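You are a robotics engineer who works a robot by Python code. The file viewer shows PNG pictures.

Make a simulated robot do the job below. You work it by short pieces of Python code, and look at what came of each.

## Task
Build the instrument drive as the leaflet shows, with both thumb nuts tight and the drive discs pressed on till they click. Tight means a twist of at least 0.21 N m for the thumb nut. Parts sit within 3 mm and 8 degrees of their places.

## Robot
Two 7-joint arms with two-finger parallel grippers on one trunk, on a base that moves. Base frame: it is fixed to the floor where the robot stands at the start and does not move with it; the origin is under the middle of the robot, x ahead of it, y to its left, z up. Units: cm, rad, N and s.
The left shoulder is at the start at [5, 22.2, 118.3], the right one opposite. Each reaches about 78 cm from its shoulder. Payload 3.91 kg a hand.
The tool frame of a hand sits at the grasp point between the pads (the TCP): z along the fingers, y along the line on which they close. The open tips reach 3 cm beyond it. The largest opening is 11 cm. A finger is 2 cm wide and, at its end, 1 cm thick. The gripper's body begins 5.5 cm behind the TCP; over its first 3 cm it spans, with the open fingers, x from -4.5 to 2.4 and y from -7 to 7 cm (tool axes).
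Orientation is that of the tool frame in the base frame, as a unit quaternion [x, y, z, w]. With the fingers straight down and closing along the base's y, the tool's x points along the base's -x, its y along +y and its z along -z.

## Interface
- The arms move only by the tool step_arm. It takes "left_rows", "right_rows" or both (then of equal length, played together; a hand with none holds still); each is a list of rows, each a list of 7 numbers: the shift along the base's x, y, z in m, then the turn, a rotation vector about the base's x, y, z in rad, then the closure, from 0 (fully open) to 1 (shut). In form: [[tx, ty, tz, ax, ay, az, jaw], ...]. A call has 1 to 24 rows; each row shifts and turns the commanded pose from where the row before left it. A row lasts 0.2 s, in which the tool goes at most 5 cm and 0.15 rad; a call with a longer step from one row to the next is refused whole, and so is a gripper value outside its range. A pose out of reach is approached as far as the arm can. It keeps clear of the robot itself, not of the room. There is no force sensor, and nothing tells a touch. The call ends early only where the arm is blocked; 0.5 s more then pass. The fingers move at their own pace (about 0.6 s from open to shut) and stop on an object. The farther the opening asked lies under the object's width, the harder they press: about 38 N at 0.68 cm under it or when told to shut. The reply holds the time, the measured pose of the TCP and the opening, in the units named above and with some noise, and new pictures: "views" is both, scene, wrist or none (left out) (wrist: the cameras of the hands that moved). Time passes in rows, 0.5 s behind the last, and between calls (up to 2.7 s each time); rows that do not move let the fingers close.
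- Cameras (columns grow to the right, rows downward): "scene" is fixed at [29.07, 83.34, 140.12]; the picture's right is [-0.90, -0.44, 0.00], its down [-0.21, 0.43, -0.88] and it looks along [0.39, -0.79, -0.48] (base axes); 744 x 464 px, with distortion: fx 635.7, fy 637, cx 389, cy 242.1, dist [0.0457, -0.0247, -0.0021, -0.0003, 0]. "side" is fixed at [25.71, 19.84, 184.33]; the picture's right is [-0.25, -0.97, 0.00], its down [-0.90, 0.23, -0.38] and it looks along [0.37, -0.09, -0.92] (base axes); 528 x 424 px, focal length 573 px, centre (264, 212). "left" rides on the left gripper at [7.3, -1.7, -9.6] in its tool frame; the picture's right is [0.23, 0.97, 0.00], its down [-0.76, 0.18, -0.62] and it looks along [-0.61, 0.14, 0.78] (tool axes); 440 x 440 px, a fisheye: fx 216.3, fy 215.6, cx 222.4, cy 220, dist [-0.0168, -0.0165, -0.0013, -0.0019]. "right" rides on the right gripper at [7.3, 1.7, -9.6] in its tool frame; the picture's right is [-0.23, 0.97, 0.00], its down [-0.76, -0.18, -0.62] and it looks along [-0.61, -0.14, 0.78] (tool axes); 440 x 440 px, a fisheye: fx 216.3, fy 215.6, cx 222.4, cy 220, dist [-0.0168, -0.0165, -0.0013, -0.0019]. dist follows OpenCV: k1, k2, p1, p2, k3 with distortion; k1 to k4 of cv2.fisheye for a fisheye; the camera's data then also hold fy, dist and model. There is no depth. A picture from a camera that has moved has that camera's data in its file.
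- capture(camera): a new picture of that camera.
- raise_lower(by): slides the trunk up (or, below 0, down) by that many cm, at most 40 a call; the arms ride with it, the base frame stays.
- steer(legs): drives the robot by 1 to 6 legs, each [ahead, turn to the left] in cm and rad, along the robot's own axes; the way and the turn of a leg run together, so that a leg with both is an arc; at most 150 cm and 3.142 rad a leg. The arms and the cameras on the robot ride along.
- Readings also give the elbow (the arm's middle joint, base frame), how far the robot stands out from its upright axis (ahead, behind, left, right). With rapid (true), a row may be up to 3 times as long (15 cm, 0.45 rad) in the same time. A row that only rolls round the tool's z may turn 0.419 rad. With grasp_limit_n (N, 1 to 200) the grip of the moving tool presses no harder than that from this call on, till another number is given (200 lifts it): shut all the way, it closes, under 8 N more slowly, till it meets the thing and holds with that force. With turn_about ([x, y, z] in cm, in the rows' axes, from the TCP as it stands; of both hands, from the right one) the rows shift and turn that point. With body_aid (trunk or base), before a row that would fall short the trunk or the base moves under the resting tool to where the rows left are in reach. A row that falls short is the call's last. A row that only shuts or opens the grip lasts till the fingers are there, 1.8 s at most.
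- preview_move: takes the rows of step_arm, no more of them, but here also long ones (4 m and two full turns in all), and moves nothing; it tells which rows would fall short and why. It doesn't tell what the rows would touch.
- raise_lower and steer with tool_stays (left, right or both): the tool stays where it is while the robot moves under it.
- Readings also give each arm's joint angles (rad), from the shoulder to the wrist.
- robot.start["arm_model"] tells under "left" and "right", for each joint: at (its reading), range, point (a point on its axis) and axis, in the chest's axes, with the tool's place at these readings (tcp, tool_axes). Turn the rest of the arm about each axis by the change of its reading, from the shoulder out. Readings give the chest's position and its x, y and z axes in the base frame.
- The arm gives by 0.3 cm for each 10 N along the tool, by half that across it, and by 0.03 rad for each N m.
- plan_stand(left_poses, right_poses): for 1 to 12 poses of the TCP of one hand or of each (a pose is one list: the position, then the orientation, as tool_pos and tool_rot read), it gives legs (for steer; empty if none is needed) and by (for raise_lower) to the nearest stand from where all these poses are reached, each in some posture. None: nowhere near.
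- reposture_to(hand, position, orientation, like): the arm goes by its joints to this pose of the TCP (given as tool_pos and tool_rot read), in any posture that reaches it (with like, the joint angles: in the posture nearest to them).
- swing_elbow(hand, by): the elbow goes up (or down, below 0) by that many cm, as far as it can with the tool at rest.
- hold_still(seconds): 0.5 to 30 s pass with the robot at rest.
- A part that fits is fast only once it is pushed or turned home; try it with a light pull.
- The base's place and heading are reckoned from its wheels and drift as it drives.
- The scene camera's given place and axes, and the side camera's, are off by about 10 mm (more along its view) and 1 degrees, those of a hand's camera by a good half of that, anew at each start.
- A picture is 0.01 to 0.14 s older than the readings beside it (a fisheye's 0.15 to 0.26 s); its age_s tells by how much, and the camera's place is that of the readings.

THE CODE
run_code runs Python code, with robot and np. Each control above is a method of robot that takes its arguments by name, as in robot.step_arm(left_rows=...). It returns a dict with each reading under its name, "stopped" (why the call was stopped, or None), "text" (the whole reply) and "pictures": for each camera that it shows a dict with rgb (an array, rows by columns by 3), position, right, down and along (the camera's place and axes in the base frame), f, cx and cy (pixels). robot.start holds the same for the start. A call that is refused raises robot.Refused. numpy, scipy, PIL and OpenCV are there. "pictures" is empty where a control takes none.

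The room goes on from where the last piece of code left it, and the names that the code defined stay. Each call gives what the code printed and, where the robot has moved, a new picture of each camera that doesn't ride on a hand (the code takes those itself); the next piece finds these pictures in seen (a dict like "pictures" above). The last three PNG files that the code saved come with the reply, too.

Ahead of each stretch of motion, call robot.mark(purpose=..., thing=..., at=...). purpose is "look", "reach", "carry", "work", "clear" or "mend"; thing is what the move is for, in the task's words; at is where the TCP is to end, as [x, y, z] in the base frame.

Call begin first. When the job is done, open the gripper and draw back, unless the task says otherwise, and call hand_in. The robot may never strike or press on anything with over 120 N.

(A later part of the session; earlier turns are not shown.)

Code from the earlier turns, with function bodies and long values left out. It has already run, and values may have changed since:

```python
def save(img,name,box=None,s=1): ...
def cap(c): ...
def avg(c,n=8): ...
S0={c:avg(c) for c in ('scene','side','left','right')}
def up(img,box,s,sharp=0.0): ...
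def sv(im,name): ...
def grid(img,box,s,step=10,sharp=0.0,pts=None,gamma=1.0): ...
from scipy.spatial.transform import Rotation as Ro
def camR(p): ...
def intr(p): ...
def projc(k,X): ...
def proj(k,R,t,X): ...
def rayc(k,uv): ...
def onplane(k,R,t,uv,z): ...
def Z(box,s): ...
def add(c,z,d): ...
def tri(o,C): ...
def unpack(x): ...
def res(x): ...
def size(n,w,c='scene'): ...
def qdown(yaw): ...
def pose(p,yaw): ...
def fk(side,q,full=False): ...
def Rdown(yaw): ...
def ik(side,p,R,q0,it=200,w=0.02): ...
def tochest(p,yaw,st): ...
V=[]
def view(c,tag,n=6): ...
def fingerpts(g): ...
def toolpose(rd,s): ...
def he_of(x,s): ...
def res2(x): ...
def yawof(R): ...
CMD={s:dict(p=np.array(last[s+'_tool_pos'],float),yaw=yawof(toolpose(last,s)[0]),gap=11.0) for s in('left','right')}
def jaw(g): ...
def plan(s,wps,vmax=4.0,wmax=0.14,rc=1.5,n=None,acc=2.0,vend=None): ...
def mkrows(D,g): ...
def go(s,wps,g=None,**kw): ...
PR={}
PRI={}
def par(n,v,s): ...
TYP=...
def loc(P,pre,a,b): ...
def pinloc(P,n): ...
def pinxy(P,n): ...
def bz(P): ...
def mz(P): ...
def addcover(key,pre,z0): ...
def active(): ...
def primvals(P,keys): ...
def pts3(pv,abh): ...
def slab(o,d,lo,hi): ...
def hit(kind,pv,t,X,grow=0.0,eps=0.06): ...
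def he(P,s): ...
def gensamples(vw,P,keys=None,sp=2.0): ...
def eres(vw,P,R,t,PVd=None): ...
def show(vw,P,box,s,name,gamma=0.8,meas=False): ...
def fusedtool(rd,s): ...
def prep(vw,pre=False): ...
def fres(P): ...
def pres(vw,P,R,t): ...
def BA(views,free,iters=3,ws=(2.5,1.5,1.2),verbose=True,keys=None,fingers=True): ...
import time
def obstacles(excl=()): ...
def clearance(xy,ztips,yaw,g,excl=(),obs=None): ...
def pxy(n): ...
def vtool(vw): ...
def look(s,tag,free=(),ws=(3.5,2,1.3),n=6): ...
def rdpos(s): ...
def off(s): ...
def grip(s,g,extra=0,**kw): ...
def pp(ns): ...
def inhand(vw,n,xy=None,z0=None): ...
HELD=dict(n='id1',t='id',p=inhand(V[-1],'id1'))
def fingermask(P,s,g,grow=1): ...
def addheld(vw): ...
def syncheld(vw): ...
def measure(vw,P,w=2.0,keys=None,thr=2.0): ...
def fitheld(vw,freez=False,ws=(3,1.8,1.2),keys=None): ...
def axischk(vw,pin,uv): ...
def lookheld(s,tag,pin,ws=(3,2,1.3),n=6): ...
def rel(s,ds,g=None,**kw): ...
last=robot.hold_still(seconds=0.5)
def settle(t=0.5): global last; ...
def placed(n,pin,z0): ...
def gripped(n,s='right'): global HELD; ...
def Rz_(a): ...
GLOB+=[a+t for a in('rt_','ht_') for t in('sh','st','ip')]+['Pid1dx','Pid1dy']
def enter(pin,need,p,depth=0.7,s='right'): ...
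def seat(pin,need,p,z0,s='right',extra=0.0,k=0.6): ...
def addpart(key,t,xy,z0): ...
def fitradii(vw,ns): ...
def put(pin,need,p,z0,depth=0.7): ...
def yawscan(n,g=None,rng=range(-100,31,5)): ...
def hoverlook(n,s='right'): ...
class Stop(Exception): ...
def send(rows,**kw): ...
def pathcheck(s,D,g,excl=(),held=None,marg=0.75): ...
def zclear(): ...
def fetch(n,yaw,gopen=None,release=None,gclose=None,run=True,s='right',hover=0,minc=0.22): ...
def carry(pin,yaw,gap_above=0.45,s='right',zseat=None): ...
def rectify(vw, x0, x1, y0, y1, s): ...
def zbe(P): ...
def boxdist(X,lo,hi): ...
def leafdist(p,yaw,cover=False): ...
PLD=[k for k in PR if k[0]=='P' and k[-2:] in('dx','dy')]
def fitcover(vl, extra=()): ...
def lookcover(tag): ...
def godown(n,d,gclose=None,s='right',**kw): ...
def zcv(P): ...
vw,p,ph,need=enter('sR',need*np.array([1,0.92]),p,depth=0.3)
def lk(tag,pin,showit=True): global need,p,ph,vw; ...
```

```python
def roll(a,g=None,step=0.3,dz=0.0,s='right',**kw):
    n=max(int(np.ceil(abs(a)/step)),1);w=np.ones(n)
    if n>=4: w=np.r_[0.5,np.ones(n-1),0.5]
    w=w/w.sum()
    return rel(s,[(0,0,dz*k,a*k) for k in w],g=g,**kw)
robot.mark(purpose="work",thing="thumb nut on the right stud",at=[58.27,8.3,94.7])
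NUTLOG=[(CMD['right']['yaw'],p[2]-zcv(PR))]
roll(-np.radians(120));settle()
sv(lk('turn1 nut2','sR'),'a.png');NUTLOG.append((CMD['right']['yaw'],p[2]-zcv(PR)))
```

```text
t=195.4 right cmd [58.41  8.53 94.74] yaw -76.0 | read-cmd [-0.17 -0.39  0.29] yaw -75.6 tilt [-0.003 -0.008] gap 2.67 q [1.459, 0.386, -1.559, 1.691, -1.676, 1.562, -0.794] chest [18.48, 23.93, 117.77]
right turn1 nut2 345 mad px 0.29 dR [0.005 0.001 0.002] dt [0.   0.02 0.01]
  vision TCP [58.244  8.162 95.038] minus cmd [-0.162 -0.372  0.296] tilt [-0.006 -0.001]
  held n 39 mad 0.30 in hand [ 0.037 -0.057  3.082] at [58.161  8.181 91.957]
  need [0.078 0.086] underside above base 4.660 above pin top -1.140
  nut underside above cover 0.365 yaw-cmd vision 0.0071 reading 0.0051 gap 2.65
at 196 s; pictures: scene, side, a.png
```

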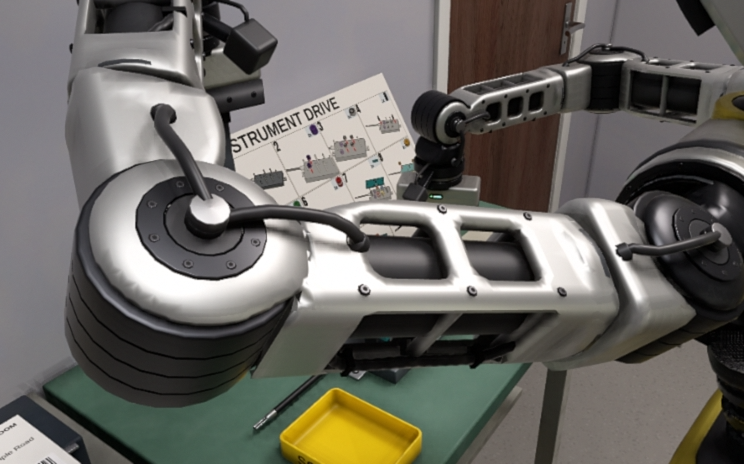

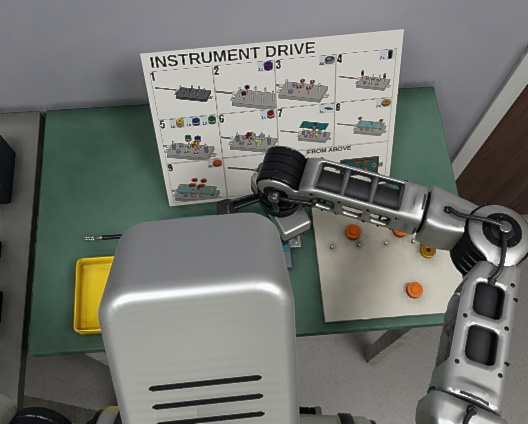

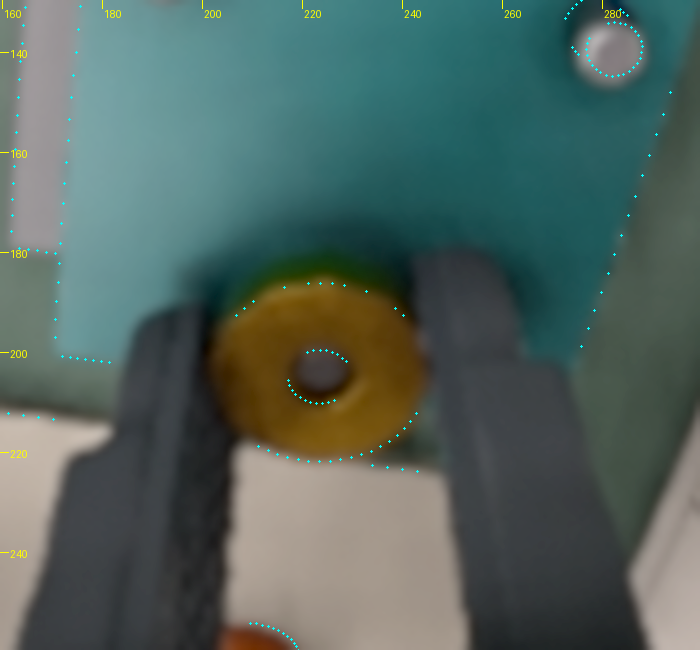

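```python
roll(-np.radians(105));settle()
im1=lk('turn2 nut2','sR');NUTLOG.append((CMD['right']['yaw'],p[2]-zcv(PR)));sv(np.hstack([im1,show(vw,PR,(60,30,400,290),2.5,None)]),'a.png');print(last['text'])
```

```text
t=197.9 right cmd [58.41  8.53 94.74] yaw -181.0 | read-cmd [-0.44 -0.26  0.25] yaw 179.1 tilt [-0.006  0.   ] gap 2.65 q [1.412, 0.387, -1.503, 1.7, -1.71, 1.6, 1.044] chest [18.5, 23.97, 117.77]
right turn2 nut2 561 mad px 0.39 dR [0.001 0.    0.004] dt [ 0.13 -0.04 -0.04]
  vision TCP [58.086  8.229 94.954] minus cmd [-0.32  -0.306  0.212] tilt [-0.006  0.001]
  held n 40 mad 0.60 in hand [ 0.023 -0.032  3.082] at [58.089  8.264 91.873]
  need [0.15  0.002] underside above base 4.576 above pin top -1.224
  nut underside above cover 0.281 yaw-cmd vision 0.0057 reading 0.0015 gap 2.65
time_s: 198.4
left_tool_pos: [63.79, 47.2, 120.0]
left_tool_rot: [0.214, 0.977, -0.001, -0.002]
left_finger_gap: 2.62
left_joint angles: [2.227, 1.169, -1.667, 1.745, 1.939, -2.021, 0.492]
left_elbow: [46.86, 66.4, 125.83]
right_tool_pos: [57.96, 8.27, 94.99]
right_tool_rot: [1.0, -0.008, -0.003, 0.0]
right_finger_gap: 2.65
right_joint angles: [1.412, 0.387, -1.503, 1.7, -1.71, 1.6, 1.044]
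right_elbow: [41.44, -15.36, 113.59]
trunk travel left (down, up): [-42.0, 6.2]
robot x, y, heading: [18.13, 23.9, -0.281]
stands out: [52.4, 29.3, 55.1, 37.3]
chest position: [18.5, 23.96, 117.77]
chest axes: [[0.9619, -0.2734, 0.0005], [0.2734, 0.9619, 0.0003], [-0.0006, -0.0002, 1.0]]
at 198 s; pictures: scene, side, a.png
```

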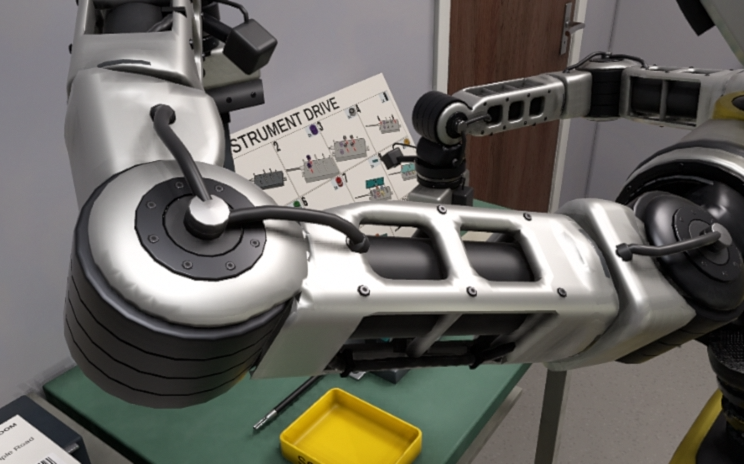

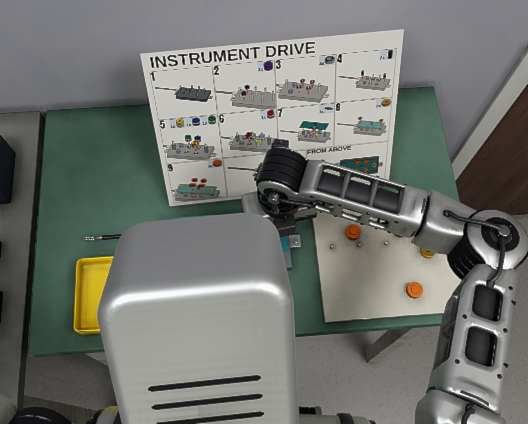

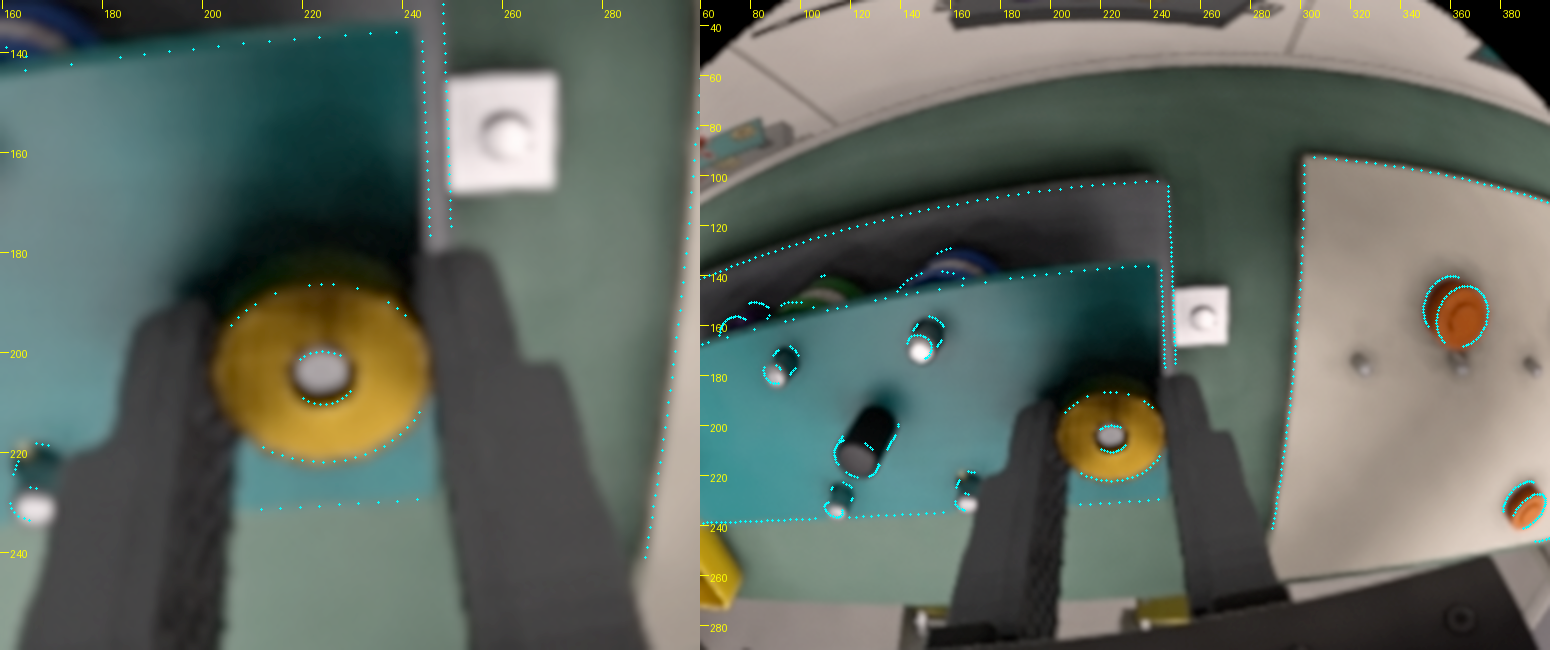

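```python
roll(-np.radians(103));settle()
im1=lk('turn3 nut2','sR');NUTLOG.append((CMD['right']['yaw'],p[2]-zcv(PR)));sv(np.hstack([im1,show(vw,PR,(60,30,400,290),2.5,None)]),'a.png');print(last['text'])
```

```text
t=200.1 right cmd [58.41  8.53 94.74] yaw -284.0 | read-cmd [-0.28 -0.25  0.25] yaw 76.3 tilt [-0.003 -0.002] gap 2.65 q [1.333, 0.372, -1.407, 1.693, -1.78, 1.674, 2.826] chest [18.51, 23.97, 117.78]
right turn3 nut2 310 mad px 0.36 dR [-0.  0.  0.] dt [ 0.05  0.05 -0.04]
  vision TCP [58.184  8.335 94.946] minus cmd [-0.222 -0.199  0.204] tilt [-0.003 -0.003]
  held n 29 mad 0.50 in hand [ 0.01  -0.018  3.082] at [58.188  8.313 91.865]
  need [ 0.051 -0.046] underside above base 4.568 above pin top -1.232
  nut underside above cover 0.273 yaw-cmd vision 0.0035 reading 0.0034 gap 2.65
time_s: 200.6
left_tool_pos: [63.8, 47.22, 119.99]
left_tool_rot: [0.214, 0.977, -0.001, -0.002]
left_finger_gap: 2.62
left_joint angles: [2.227, 1.169, -1.667, 1.745, 1.939, -2.021, 0.492]
left_elbow: [46.86, 66.4, 125.83]
right_tool_pos: [58.13, 8.29, 94.99]
right_tool_rot: [-0.617, 0.787, 0.0, -0.002]
right_finger_gap: 2.65
right_joint angles: [1.333, 0.372, -1.407, 1.693, -1.782, 1.676, 2.827]
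right_elbow: [41.22, -14.84, 111.22]
trunk travel left (down, up): [-42.0, 6.2]
robot x, y, heading: [18.12, 23.9, -0.281]
stands out: [48.1, 29.3, 55.1, 37.2]
chest position: [18.51, 23.98, 117.77]
chest axes: [[0.9619, -0.2734, 0.0004], [0.2734, 0.9619, 0.0001], [-0.0004, 0.0, 1.0]]
at 201 s; pictures: scene, side, a.png
```

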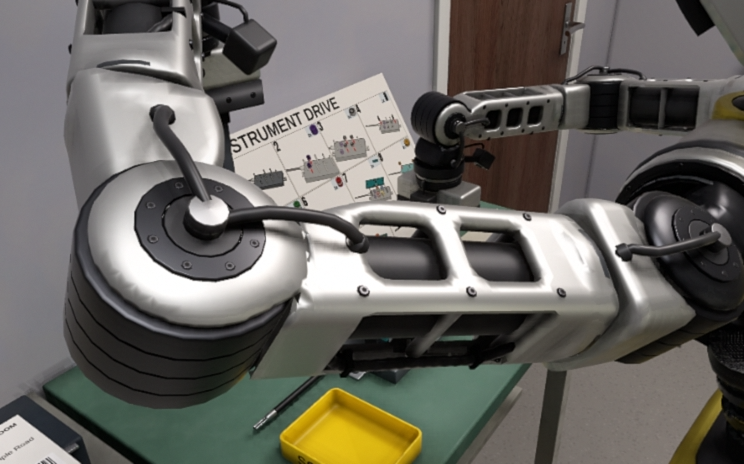

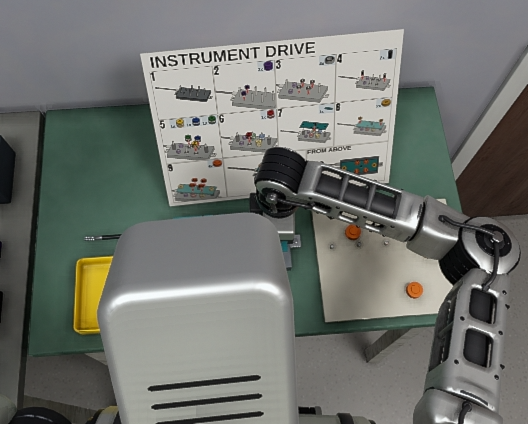

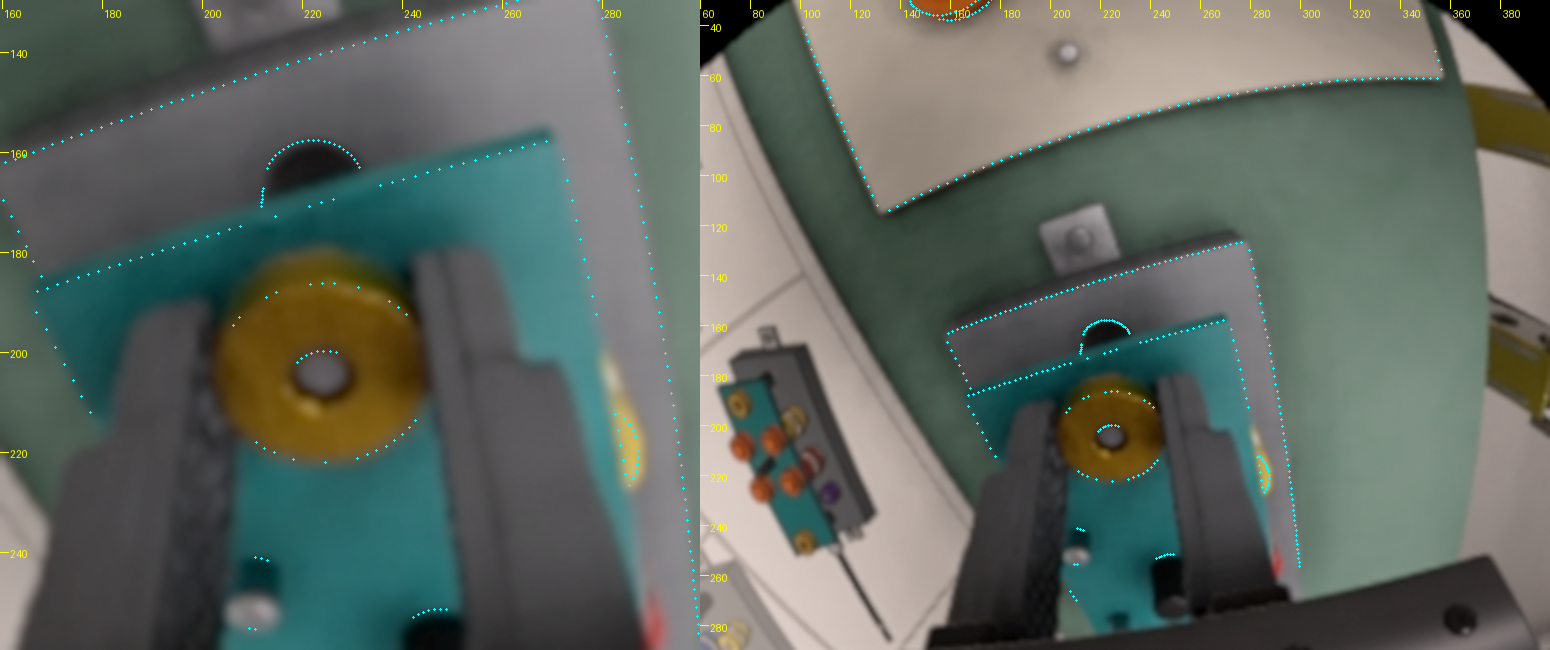

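```python
def pick(tags): return [q for q in V if q['cam']=='right' and any(q['tag'].startswith(t) for t in tags)]
RV=pick(['mid1','hov','pre','grip','in nut2','in4','turn','free','seat be','seat sp'])
print(len(RV))
QP=['Qx','Qy','Qyaw','Qz']
GL2=[n for n in GLOB if not n.startswith('he_left') and n not in('h_sh','h_st','h_ip','r_be_i','rh_be','r_be','rh_di','Pid1dx','Pid1dy')]+QP+PLD
for n in PLD: PRI[n]=(0,0.04)
PRB=dict(PR);t0=time.time()
SD,Cov=BA([S0['scene'],S0['side']]+RV,GL2,ws=(1.5,1.2),iters=2,verbose=False);print(time.time()-t0)
print(' '.join(f'{n}={PR[n]:.3f}({PR[n]-PRB[n]:+.3f})' for n in GL2 if n[:-1] not in TYP))
for q in RV[-8:]:
    Rt,tt=vtool(q);print(q['tag'],(tt-q['tt']).round(2),(tt-q['cmd']).round(3) if 'cmd' in q else '',Ro.from_matrix(Rt@q['Rt'].T).as_rotvec().round(4))
    if 'hk' in q and 'nut' in q['tag']:
        p_,_=fitheld(q);print('     need',(np.array(pinxy(PR,'sR'))-p_[:2]).round(3),round(p_[2]-zcv(PR),3))
```

```text
46
22.056004285812378
tz=85.291(-0.056) bx=59.453(-0.026) by=16.338(+0.011) byaw=-0.159(-0.001) bhx=5.422(+0.018) bhy=10.445(+0.028) bh=1.987(+0.039) su=8.228(+0.035) sv=2.600(+0.007) su1=1.192(+0.005) su2=-3.626(-0.022) iu=5.412(+0.018) iv=2.592(+0.007) pv0=0.045(-0.000) pu0=0.033(-0.004) r_sh=0.404(+0.006) r_st=0.409(+0.010) r_ip=0.306(+0.004) mx=50.510(-0.096) my=-10.747(-0.054) myaw=-0.160(-0.003) mhx=10.747(+0.032) mhy=12.757(+0.023) mh=0.606(+0.041) r_id=1.075(-0.001) h_id=1.408(+0.049) rh_id=0.358(+0.014) h_be=0.859(+0.047) r_sp=0.872(+0.006) h_sp=3.578(-0.033) rh_sp=0.488(+0.005) r_ca=1.483(+0.007) h_ca=2.587(+0.032) rh_ca=0.465(+0.016) r_nu=1.377(+0.015) h_nu=1.379(-0.004) rh_nu=0.422(+0.019) r_di=1.369(+0.009) h_di=1.160(+0.032) r_be_o=0.967(+0.027) cx=83.199(+0.068) cy=36.377(+0.133) cyaw=-1.730(-0.001) chx=3.776(+0.015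) chy=9.800(+0.058) ch=0.433(+0.032) crh=0.481(+0.019) ku=-1.207(-0.001) kr=0.681(+0.006) kh=1.880(+0.016) bias_scene=-0.263(-0.056) bias_side=-0.094(-0.042) bias_left=0.000(+0.134) bias_right=-0.296(-0.095) he_right0=0.007(+0.001) he_right1=-0.002(-0.000) he_right2=0.004(+0.001) he_right3=0.214(+0.029) he_right4=-0.067(+0.005) he_right5=-0.005(-0.057) fw=0.952(-0.004) ztip=2.662(+0.013) gofs=0.132(+0.038) rt_sh=0.328(-0.011) rt_st=0.283(-0.008) rt_ip=0.225(-0.019) ht_sh=5.208(+0.039) ht_st=5.891(+0.057) ht_ip=2.120(-0.052) Qx=59.527(-0.033) Qy=16.405(+0.060) Qyaw=-0.159(+0.001) Qz=91.165(-0.026) Pid1dx=-0.028(-0.016) Pid1dy=-0.007(+0.004) Pid2dx=0.018(-0.017) Pid2dy=0.013(+0.002) Pbe1dx=0.013(-0.032) Pbe1dy=0.032(+0.019) Pbe4dx=0.031(-0.026) Pbe4dy=-0.019(+0.011) Pbe2dx=0.028(-0.026) Pbe2dy=0.029(+0.030) Pbe3dx=-0.041(-0.045) Pbe3dy=-0.005(+0.014) Psp2dx=0.057(-0.004) Psp2dy=-0.016(+0.006) Psp1dx=0.038(-0.018) Psp1dy=0.014(+0.035) Pyellowdx=-0.084(-0.018) Pyellowdy=0.021(+0.028) Pbluedx=-0.018(-0.012) Pbluedy=-0.018(+0.026) Pgreendx=0.013(-0.002) Pgreendy=-0.008(+0.017) Preddx=0.001(+0.003) Preddy=0.007(+0.011)
pre nut2 [ 0.07 -0.03 -0.02] [-0.276 -0.145  0.079] [ 0.001 -0.001 -0.002]
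grip nut2 [ 0.08 -0.    0.02] [-0.19  -0.154  0.057] [ 0.001 -0.002 -0.002]
  held n 56 mad 0.24 in hand [ 0.068 -0.031  3.082] at [45.207 -8.631 85.895]
     need [12.994 16.871] -5.703
hov nut2 [ 0.07 -0.01  0.04] [-0.187 -0.238  0.159] [ 0.002  0.004 -0.002]
  held n 34 mad 0.20 in hand [ 0.052 -0.037  3.082] at [58.198  8.081 93.585]
     need [0.003 0.159] 1.987
in nut2 [-0.   -0.1  -0.02] [-0.188 -0.203  0.118] [ 0.002  0.005 -0.003]
  held n 29 mad 0.22 in hand [ 0.048 -0.037  3.082] at [58.196  8.292 92.778]
     need [ 0.005 -0.052] 1.18
in4 nut2 [ 0.   -0.05  0.06] [-0.155 -0.207  0.316] [ 0.001  0.005 -0.003]
  held n 31 mad 0.20 in hand [ 0.055 -0.044  3.082] at [58.237  8.264 91.977]
     need [-0.037 -0.024] 0.379
turn1 nut2 [-0.04  0.04  0.03] [-0.205 -0.355  0.313] [0.003 0.001 0.002]
  held n 39 mad 0.34 in hand [ 0.044 -0.056  3.082] at [58.119  8.198 91.974]
     need [0.082 0.041] 0.375
turn2 nut2 [ 0.11 -0.06  0.01] [-0.332 -0.329  0.254] [0.003 0.002 0.002]
  held n 38 mad 0.44 in hand [ 0.059 -0.073  3.082] at [58.11   8.287 91.914]
     need [ 0.091 -0.048] 0.316
turn3 nut2 [ 0.02  0.05 -0.03] [-0.257 -0.192  0.22 ] [-0.    -0.001 -0.001]
  held n 28 mad 0.23 in hand [ 0.018 -0.023  3.082] at [58.159  8.311 91.88 ]
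     need [ 0.042 -0.072] 0.282
at 201 s; pictures: none, as the robot has not moved
```

```python
def regrip(back,shift=(0,0,0),s='right',gopen=3.55,**kw):
    rows=[[0,0,0,0,0,0,jaw(gopen)]]+mkrows([np.r_[shift,0.14]],gopen)
    a=back-0.14-0.14;n=int(np.ceil(a/0.41));rows+=mkrows([(0,0,0,a/n)]*n+[(0,0,0,0.14),(0,0,0,0)],gopen)+[[0,0,0,0,0,0,jaw(1.9)]]
    return send({s:rows},**kw)
def nutworld(tag,pin):
    """nut height from the picture alone: its centre is on the stud"""
    vw=view('right',tag);prep(vw);vw['cmd']=CMD['right']['p'].copy();addheld(vw);BA([vw],[],ws=(3,2,1.3),fingers=False)
    Rt,tt=vtool(vw);p,ph=fitheld(vw,freez=True);print('  free-z underside above cover %.3f'%(p[2]-zcv(PR)),'TCP-cmd',(tt-vw['cmd']).round(3));return vw
regrip(np.radians(330),shift=(-0.08,-0.06,0.05));settle()
HELD['p']=np.array([0.0,-0.03,vtool(V[-1])[1][2]-(zcv(PR)+0.282)-0.05])
vw=nutworld('regrip1 nut2','sR')
HELD['p'][2]=vtool(vw)[1][2]-(zcv(PR)+0.282);print(HELD)
sv(lk('regrip1b nut2','sR'),'a.png')
```

```text
t=205.5 right cmd [58.33  8.47 94.79] yaw 46.0 | read-cmd [-0.11 -0.2   0.17] yaw 46.4 tilt [0. 0.] gap 2.65 q [1.496, 0.387, -1.604, 1.7, -1.649, 1.52, -2.915] chest [18.47, 24.08, 117.83]
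right regrip1 nut2 375 mad px 0.22 dR [-0.002  0.003  0.001] dt [-0.06 -0.03 -0.01]
  held n 25 mad 0.18 in hand [-0.089 -0.035  3.091] at [58.237  8.276 91.863]
  free-z underside above cover 0.265 TCP-cmd [-0.166 -0.232  0.162]
{'n': 'nut2', 't': 'nu', 'p': array([ 0.   , -0.03 ,  3.074])}
right regrip1b nut2 374 mad px 0.22 dR [-0.002  0.003  0.001] dt [-0.06 -0.03 -0.01]
  vision TCP [58.163  8.242 94.954] minus cmd [-0.163 -0.232  0.162] tilt [-0.003 -0.002]
  held n 25 mad 0.22 in hand [-0.076 -0.034  3.073] at [58.229  8.267 91.88 ]
  need [-0.029 -0.028] underside above base 4.602 above pin top -1.198
  nut underside above cover 0.282 yaw-cmd vision 0.0080 reading 0.0072 gap 2.65
at 206 s; pictures: scene, side, a.png
```

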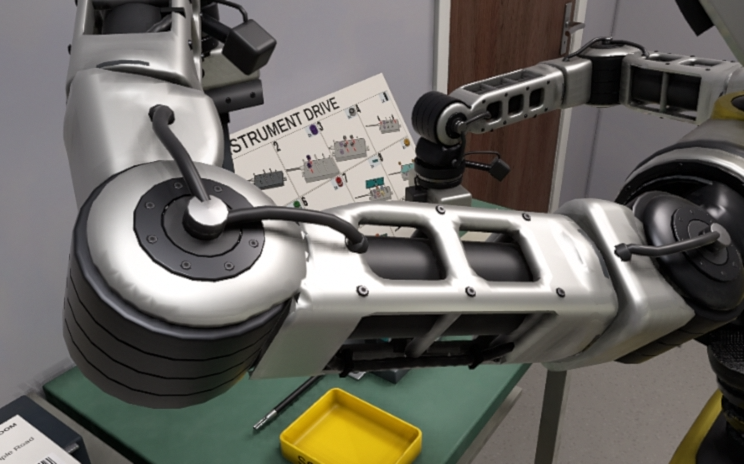

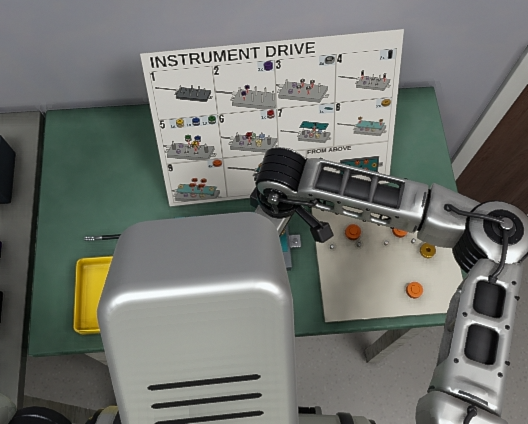

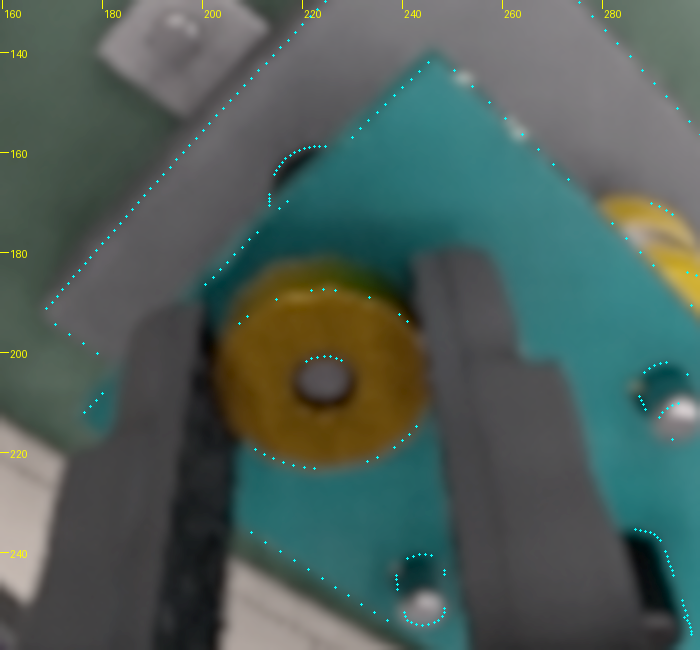

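```python
HELD['p']=ph
def stroke(a,pre=0.12,step=0.3,**kw):
    a=abs(a);n=int(np.ceil((a-0.28)/step));g=CMD['right']['gap']
    D=[(0,0,-pre,-0.14)]+[(0,0,0,-(a-0.28)/n)]*n+[(0,0,0,-0.14)]
    return send({'right':mkrows(D,g)},**kw)
stroke(np.radians(330));settle()
im1=lk('turn4 nut2','sR');fitheld(vw,freez=True);sv(im1,'a.png')
```

```text
t=210.6 right cmd [58.33  8.47 94.67] yaw -284.0 | read-cmd [-0.12 -0.14  0.22] yaw 76.4 tilt [ 0.001 -0.002] gap 2.65 q [1.333, 0.377, -1.415, 1.696, -1.782, 1.663, 2.824] chest [18.54, 23.99, 118.0]
right turn4 nut2 321 mad px 0.33 dR [-0.     0.001 -0.001] dt [-0.09 -0.11 -0.03]
  vision TCP [58.112  8.222 94.859] minus cmd [-0.214 -0.253  0.187] tilt [-0.    -0.002]
  held n 25 mad 0.18 in hand [-0.069 -0.029  3.074] at [58.156  8.276 91.786]
  need [ 0.045 -0.037] underside above base 4.507 above pin top -1.293
  nut underside above cover 0.187 yaw-cmd vision 0.0063 reading 0.0077 gap 2.65
  held n 25 mad 0.17 in hand [-0.049 -0.028  3.047] at [58.15   8.258 91.812]
at 211 s; pictures: scene, side, a.png
```

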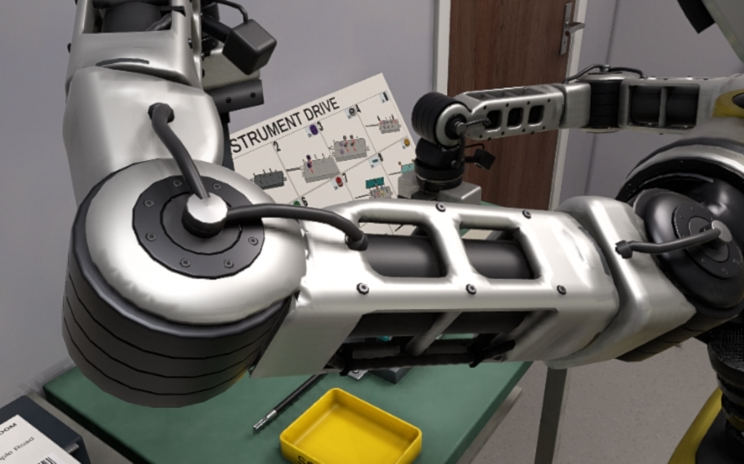

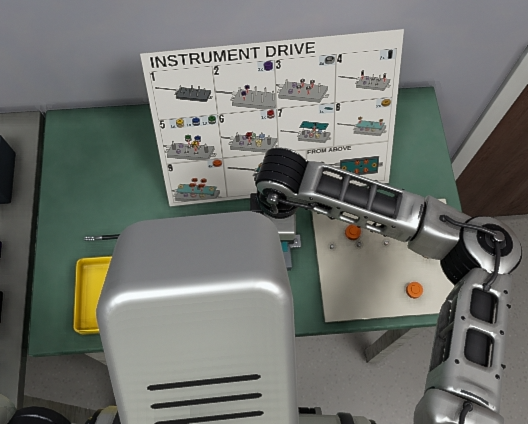

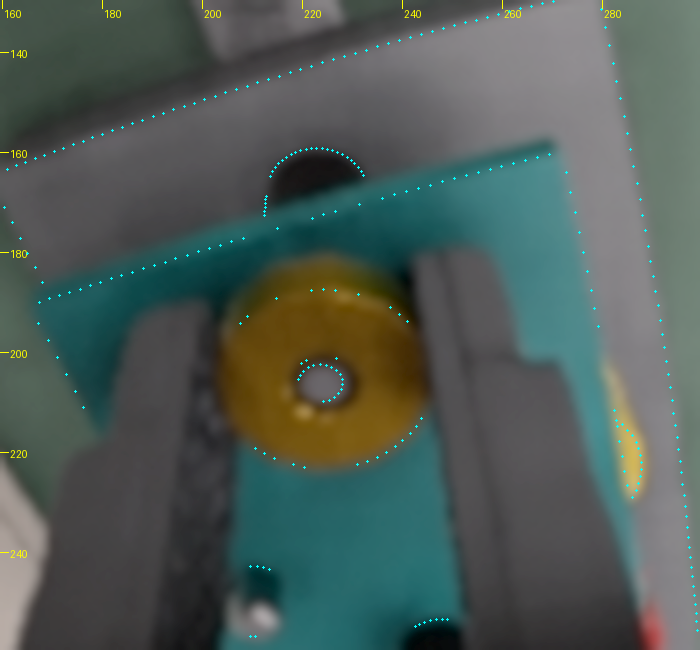

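```python
def rg(h,shift=(0,0,0),back=330,**kw):
    regrip(np.radians(back),shift=shift,**kw)
rg(0.187,shift=(0.02,0.02,0.0),grasp_limit_n=16)
stroke(np.radians(330),pre=0.11);settle()
HELD['p'][2]=3.074
im1=lk('turn5 nut2','sR');fitheld(vw,freez=True);sv(im1,'a.png')
```

```text
t=215.7 right cmd [58.35  8.49 94.67] yaw 46.0 | read-cmd [-0.23 -0.16  0.07] yaw 46.4 tilt [-0.001  0.002] gap 2.65 q [1.492, 0.386, -1.611, 1.695, -1.651, 1.51, -2.915] chest [18.58, 23.99, 118.0]
t=220.3 right cmd [58.35  8.49 94.56] yaw -284.0 | read-cmd [-0.25 -0.24  0.06] yaw 76.2 tilt [-0.004 -0.001] gap 2.65 q [1.321, 0.374, -1.4, 1.696, -1.792, 1.677, 2.824] chest [18.51, 24.12, 117.72]
right turn5 nut2 320 mad px 0.33 dR [-0.    -0.001  0.002] dt [0.05 0.03 0.07]
  vision TCP [58.146  8.28  94.69 ] minus cmd [-0.2   -0.215  0.128] tilt [-0.003 -0.001]
  held n 24 mad 0.22 in hand [-0.048 -0.04   3.074] at [58.185  8.314 91.616]
  need [ 0.015 -0.074] underside above base 4.337 above pin top -1.463
  nut underside above cover 0.018 yaw-cmd vision 0.0055 reading 0.0034 gap 2.65
  held n 24 mad 0.20 in hand [ 0.008 -0.037  2.998] at [58.17   8.26  91.692]
at 221 s; pictures: scene, side, a.png
```

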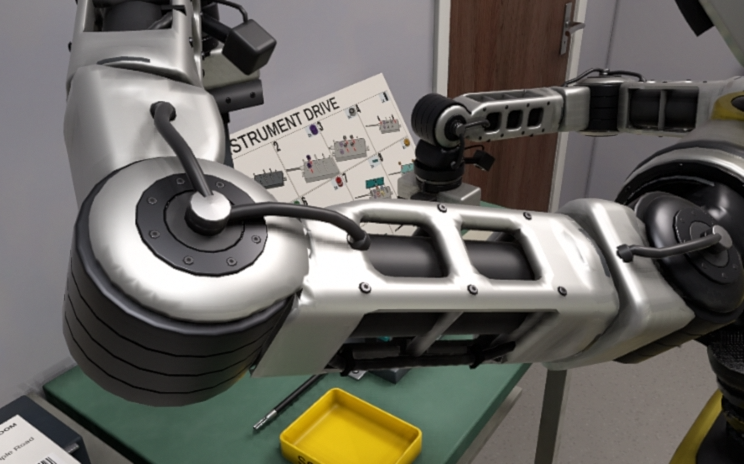

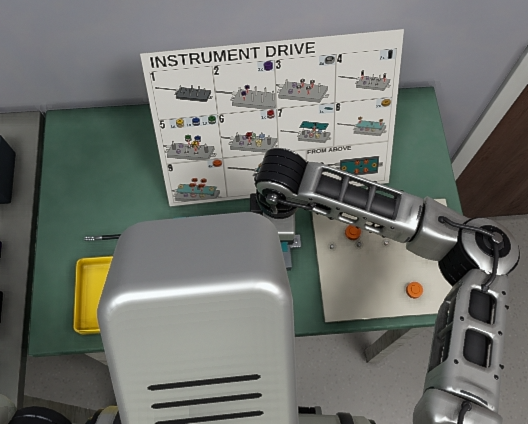

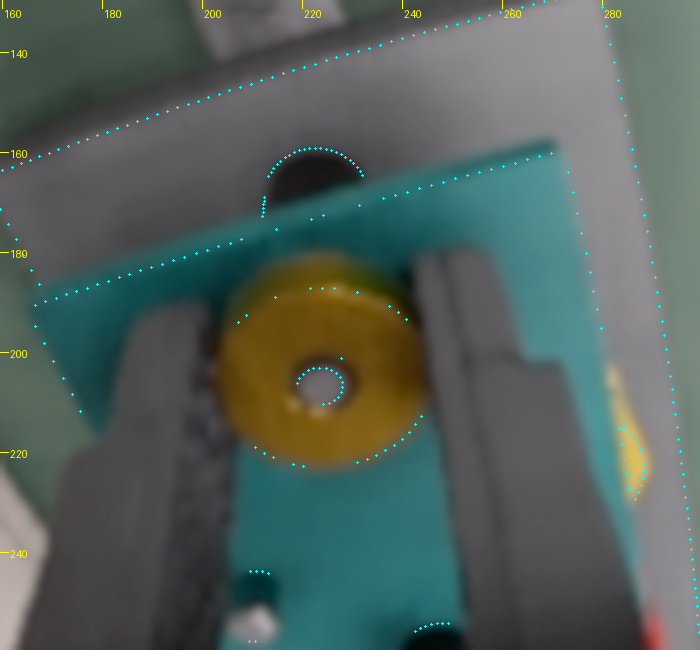

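```python
import inspect
robot.mark(purpose="work",thing="thumb nut",at=[58.2,8.24,94.6])
regrip(np.radians(330),shift=(0,0,0.1));settle()
im0=lk('nut2 s4 start','sR')
print(last['right_joint angles'],CMD['right'])
sv(im0,'a.png')
```

```text
t=225.5 right cmd [58.35  8.49 94.66] yaw 46.0 | read-cmd [-0.04 -0.08  0.12] yaw 46.7 tilt [0.004 0.002] gap 2.65 q [1.492, 0.384, -1.613, 1.693, -1.651, 1.506, -2.916] chest [18.53, 24.12, 118.07]
right nut2 s4 start 393 mad px 0.25 dR [ 0.001  0.006 -0.003] dt [-0.05 -0.06  0.02]
  vision TCP [58.26   8.345 94.797] minus cmd [-0.086 -0.149  0.135] tilt [-0.003  0.002]
  held n 19 mad 0.18 in hand [ 0.133 -0.039  3.074] at [58.189  8.229 91.723]
  need [0.012 0.01 ] underside above base 4.444 above pin top -1.356
  nut underside above cover 0.125 yaw-cmd vision 0.0083 reading 0.0117 gap 2.65
[1.492, 0.384, -1.613, 1.693, -1.651, 1.506, -2.916] {'p': array([58.346,  8.495, 94.662]), 'yaw': np.float64(0.8028514559173949), 'gap': np.float64(1.9)}
at 226 s; pictures: scene, side, a.png
```

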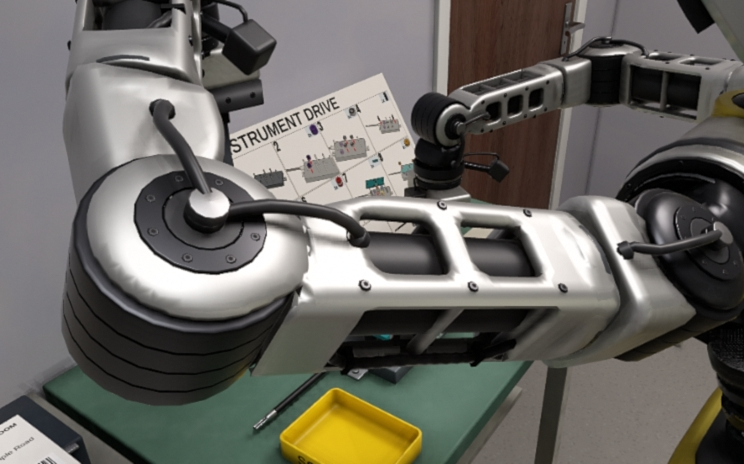

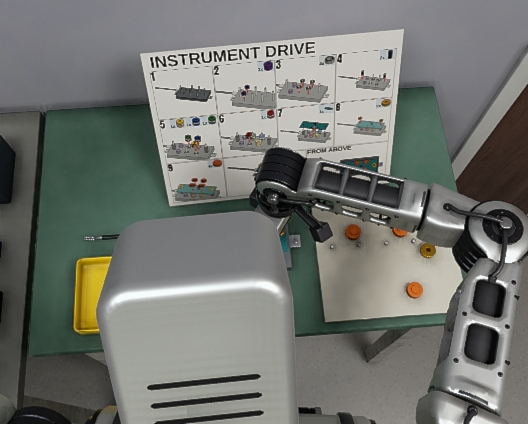

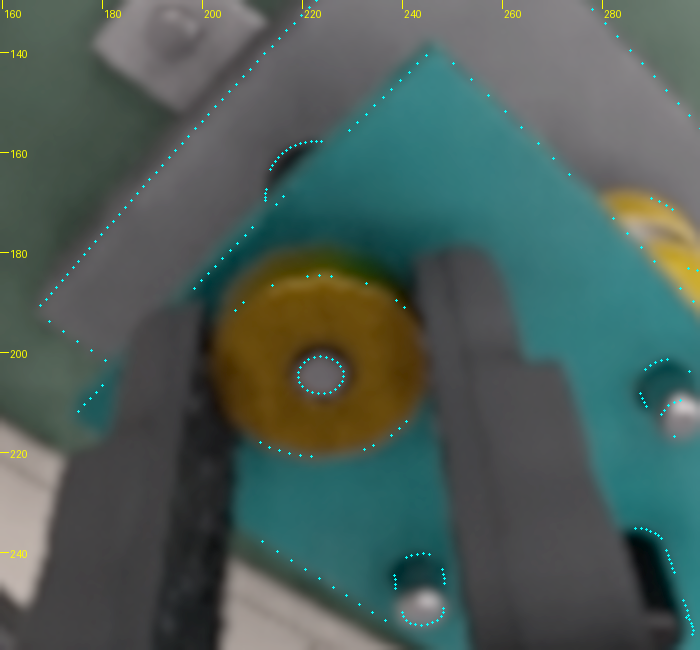

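```python
def turn(a,e,pre=0.0,step=0.3,s='right',**kw):
    """clockwise by a about the point e (tool frame, from the true TCP)"""
    a=abs(a);n=max(int(np.ceil(a/step)),1);w=np.ones(n)
    if n>=4: w=np.r_[0.5,np.ones(n-1),0.5]
    w=w/w.sum();y=CMD[s]['yaw'];D=[]
    for i,k in enumerate(w):
        d=-(Rdown(y-a*k)-Rdown(y))@np.r_[e[:2],0];d[2]=-pre if i==0 else 0;D.append(np.r_[d,-a*k]);y-=a*k
    return send({s:mkrows(D,CMD[s]['gap'])},**kw)
AX=np.array([-0.05,-0.03])
e=ph[:2]-AX;print(e)
turn(np.radians(110),e,pre=0.1);settle()
im1=lk('nut2 s4 a','sR');sv(im1,'a.png')
```

```text
[ 0.183 -0.009]
t=228.1 right cmd [58.31  8.2  94.56] yaw -64.0 | read-cmd [-0.16 -0.12  0.22] yaw -63.8 tilt [0.001 0.002] gap 2.65 q [1.468, 0.394, -1.573, 1.7, -1.672, 1.539, -0.997] chest [18.53, 24.1, 117.7]
right nut2 s4 a 413 mad px 0.22 dR [-0.001 -0.001  0.   ] dt [0.06 0.07 0.01]
  vision TCP [58.212  8.155 94.791] minus cmd [-0.102 -0.042  0.229] tilt [0.002 0.001]
  held n 25 mad 0.77 in hand [-0.062 -0.322  3.073] at [57.957  7.959 91.717]
  need [0.244 0.28 ] underside above base 4.438 above pin top -1.362
  nut underside above cover 0.118 yaw-cmd vision 0.0047 reading 0.0043 gap 2.65
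at 229 s; pictures: scene, side, a.png
```

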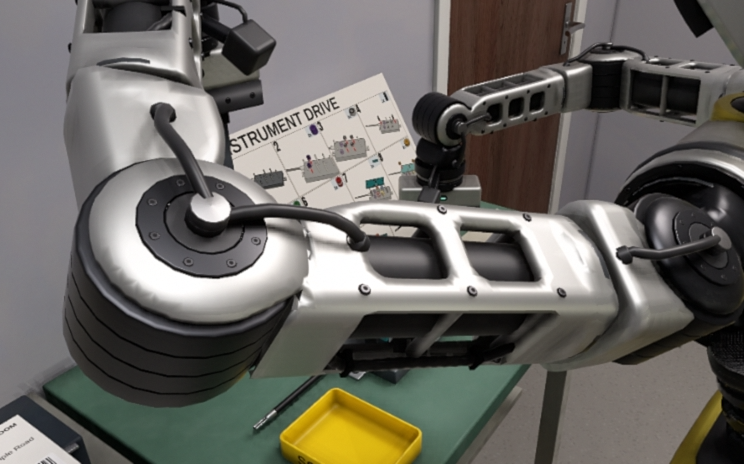

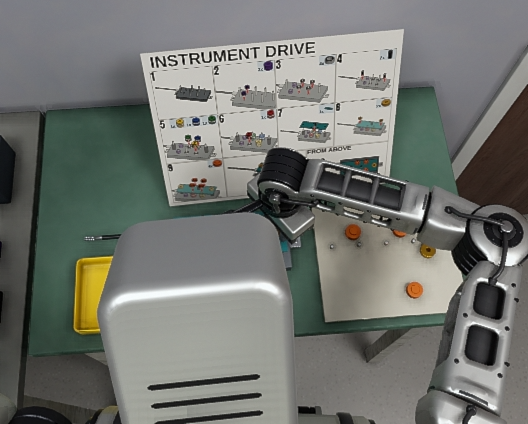

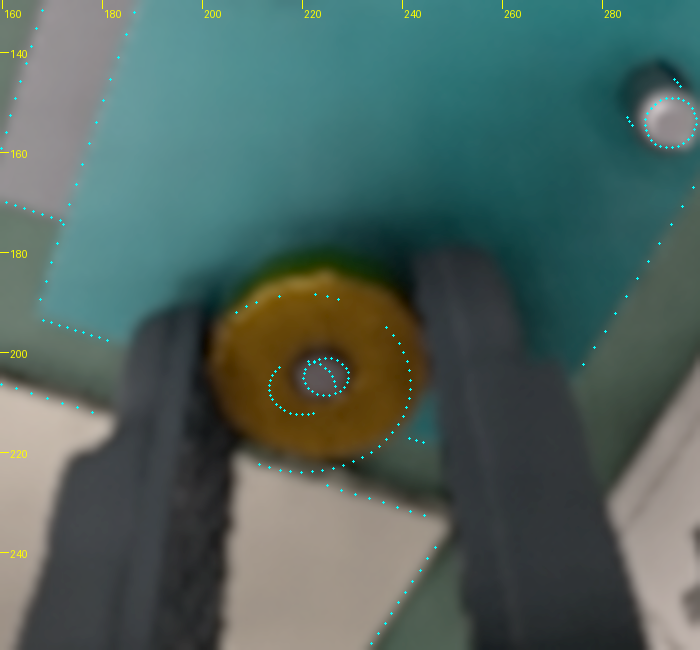

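```python
HELD['p']=np.array([0.125,-0.039,3.074])
turn(np.radians(110),e);settle()
im1=lk('nut2 s4 b','sR');sv(im1,'a.png')
```

```text
t=230.5 right cmd [58.05  8.33 94.56] yaw -174.0 | read-cmd [-0.08 -0.05  0.19] yaw -173.7 tilt [ 0.008 -0.002] gap 2.65 q [1.405, 0.393, -1.497, 1.716, -1.726, 1.599, 0.923] chest [18.54, 24.1, 117.7]
right nut2 s4 b 581 mad px 0.34 dR [0.003 0.004 0.002] dt [ 0.06 -0.08 -0.01]
  vision TCP [58.026  8.196 94.743] minus cmd [-0.019 -0.133  0.181] tilt [0.004 0.001]
  held n 26 mad 0.41 in hand [ 0.167 -0.062  3.074] at [58.197  8.28  91.67 ]
  need [ 0.004 -0.04 ] underside above base 4.391 above pin top -1.409
  nut underside above cover 0.072 yaw-cmd vision 0.0069 reading 0.0054 gap 2.65
at 231 s; pictures: scene, side, a.png
```

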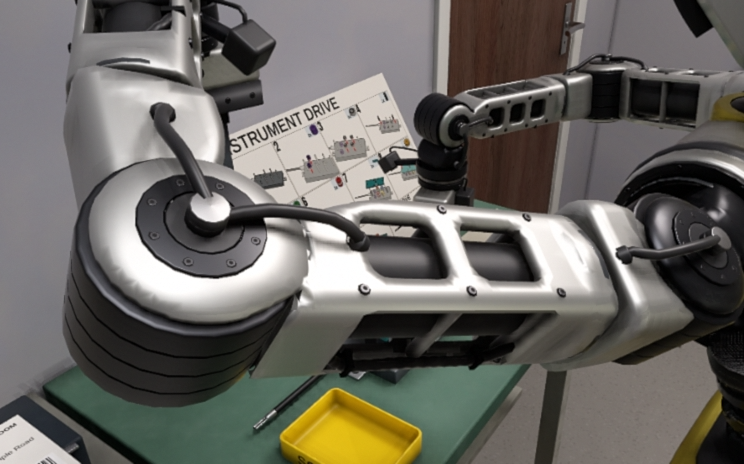

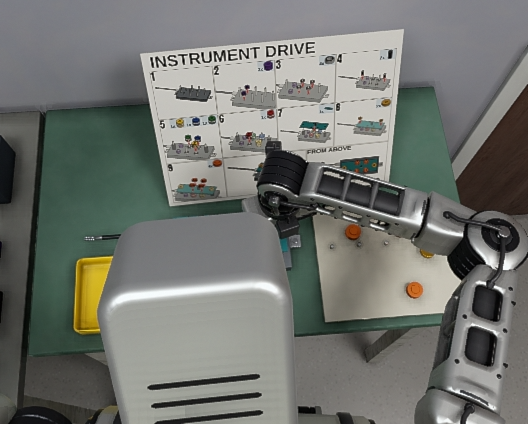

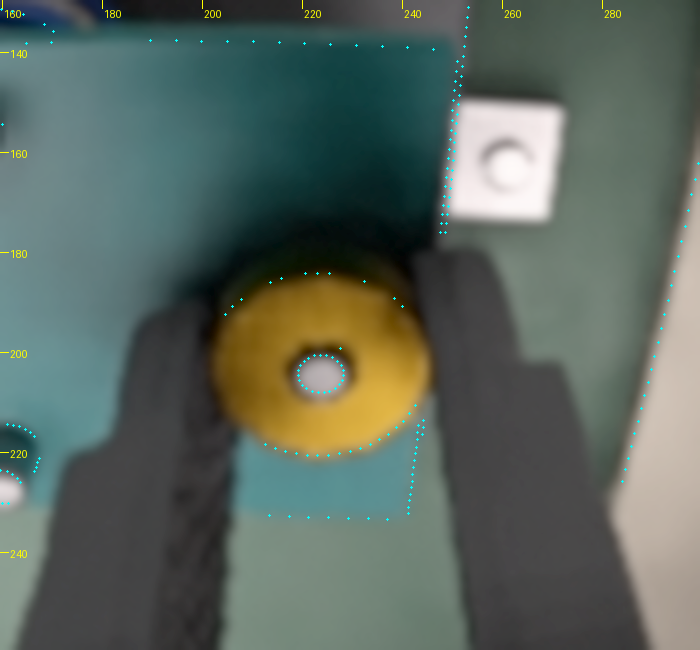

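```python
turn(np.radians(110),e);settle()
im1=lk('nut2 s4 c','sR');sv(im1,'a.png')
```

```text
t=232.9 right cmd [58.26  8.54 94.56] yaw -284.0 | read-cmd [-0.1  -0.13  0.04] yaw 76.4 tilt [0. 0.] gap 2.65 q [1.333, 0.374, -1.412, 1.696, -1.784, 1.669, 2.826] chest [18.53, 24.09, 117.69]
right nut2 s4 c 313 mad px 0.29 dR [-0.001  0.001 -0.001] dt [-0.   -0.05  0.1 ]
  vision TCP [58.159  8.363 94.698] minus cmd [-0.102 -0.173  0.136] tilt [-0.001 -0.001]
  held n 22 mad 0.16 in hand [ 0.139 -0.045  3.074] at [58.168  8.215 91.624]
  need [0.033 0.024] underside above base 4.345 above pin top -1.455
  nut underside above cover 0.026 yaw-cmd vision 0.0081 reading 0.0090 gap 2.65
at 233 s; pictures: scene, side, a.png
```

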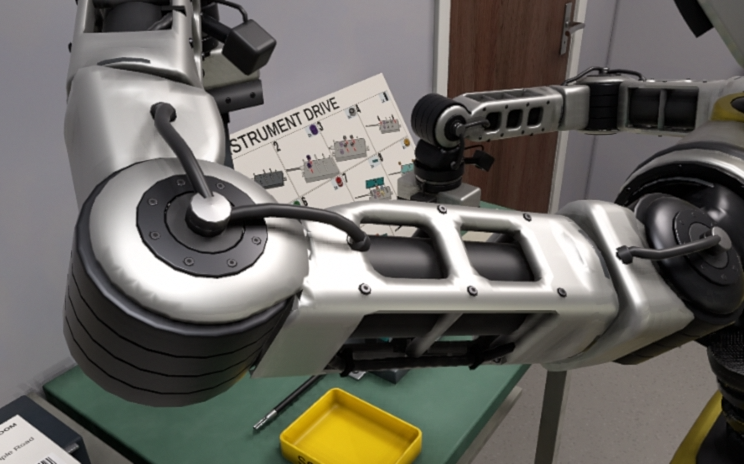

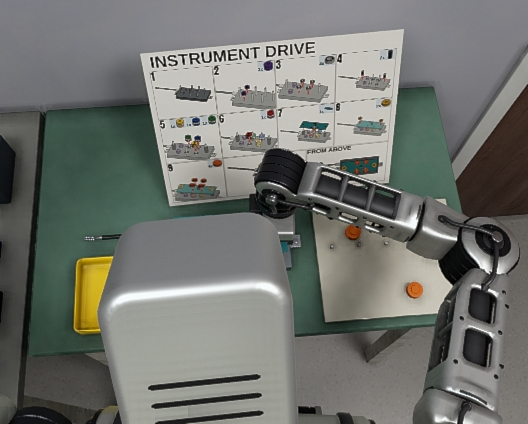

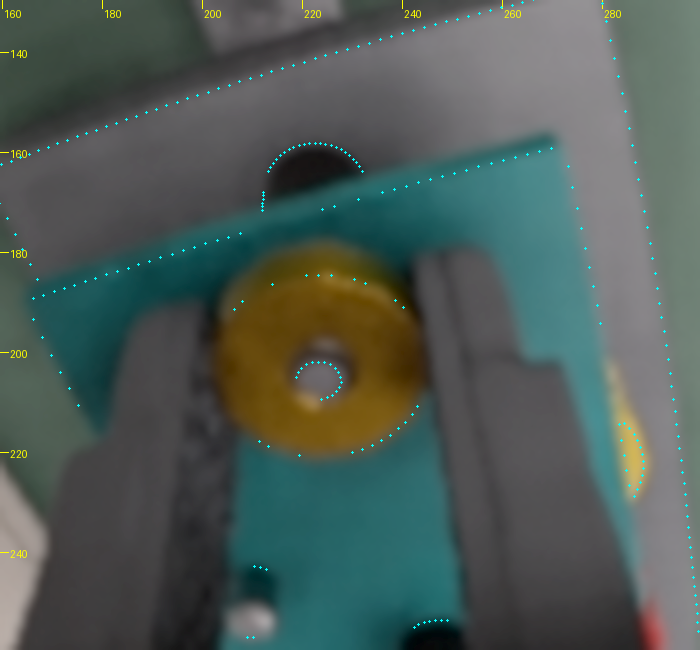

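```python
def meanyaw(n=6,s='right'):
    ys=[];gs=[]
    for i in range(n):
        r=robot.capture(camera=s)
        if s+'_tool_rot' not in r: return None
        ys.append(np.angle(np.exp(1j*(yawof(toolpose(r,s)[0])-CMD[s]['yaw']))));gs.append(r[s+'_finger_gap'])
    return np.mean(ys),np.std(ys)/np.sqrt(n),np.mean(gs)
print(meanyaw(6))
# centre the hand on the nut while it is open
sh=np.r_[np.array([58.346,8.495])-CMD['right']['p'][:2]+(Rdown(np.radians(46))@np.array([0.15,0,0]))[:2],0.05];print(sh)
regrip(np.radians(330),shift=sh,grasp_limit_n=20);settle()
HELD['p']=np.array([0.0,-0.039,3.074])
im0=lk('nut2 s5 start','sR');print(meanyaw(6))
sv(im0,'a.png')
```

```text
None
[-0.019 -0.149  0.05 ]
t=238.1 right cmd [58.24  8.39 94.61] yaw 46.0 | read-cmd [-0.15 -0.11  0.02] yaw 46.5 tilt [0.002 0.005] gap 2.65 q [1.511, 0.391, -1.627, 1.705, -1.635, 1.499, -2.915] chest [18.62, 24.12, 117.61]
right nut2 s5 start 380 mad px 0.21 dR [-0.003  0.005  0.002] dt [ 0.02 -0.11  0.08]
  vision TCP [58.11   8.172 94.714] minus cmd [-0.132 -0.215  0.102] tilt [-0.003  0.002]
  held n 20 mad 0.26 in hand [-0.078 -0.025  3.074] at [58.173  8.218 91.64 ]
  need [0.028 0.021] underside above base 4.362 above pin top -1.438
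  nut underside above cover 0.042 yaw-cmd vision 0.0108 reading 0.0090 gap 2.65
None
at 239 s; pictures: scene, side, a.png
```

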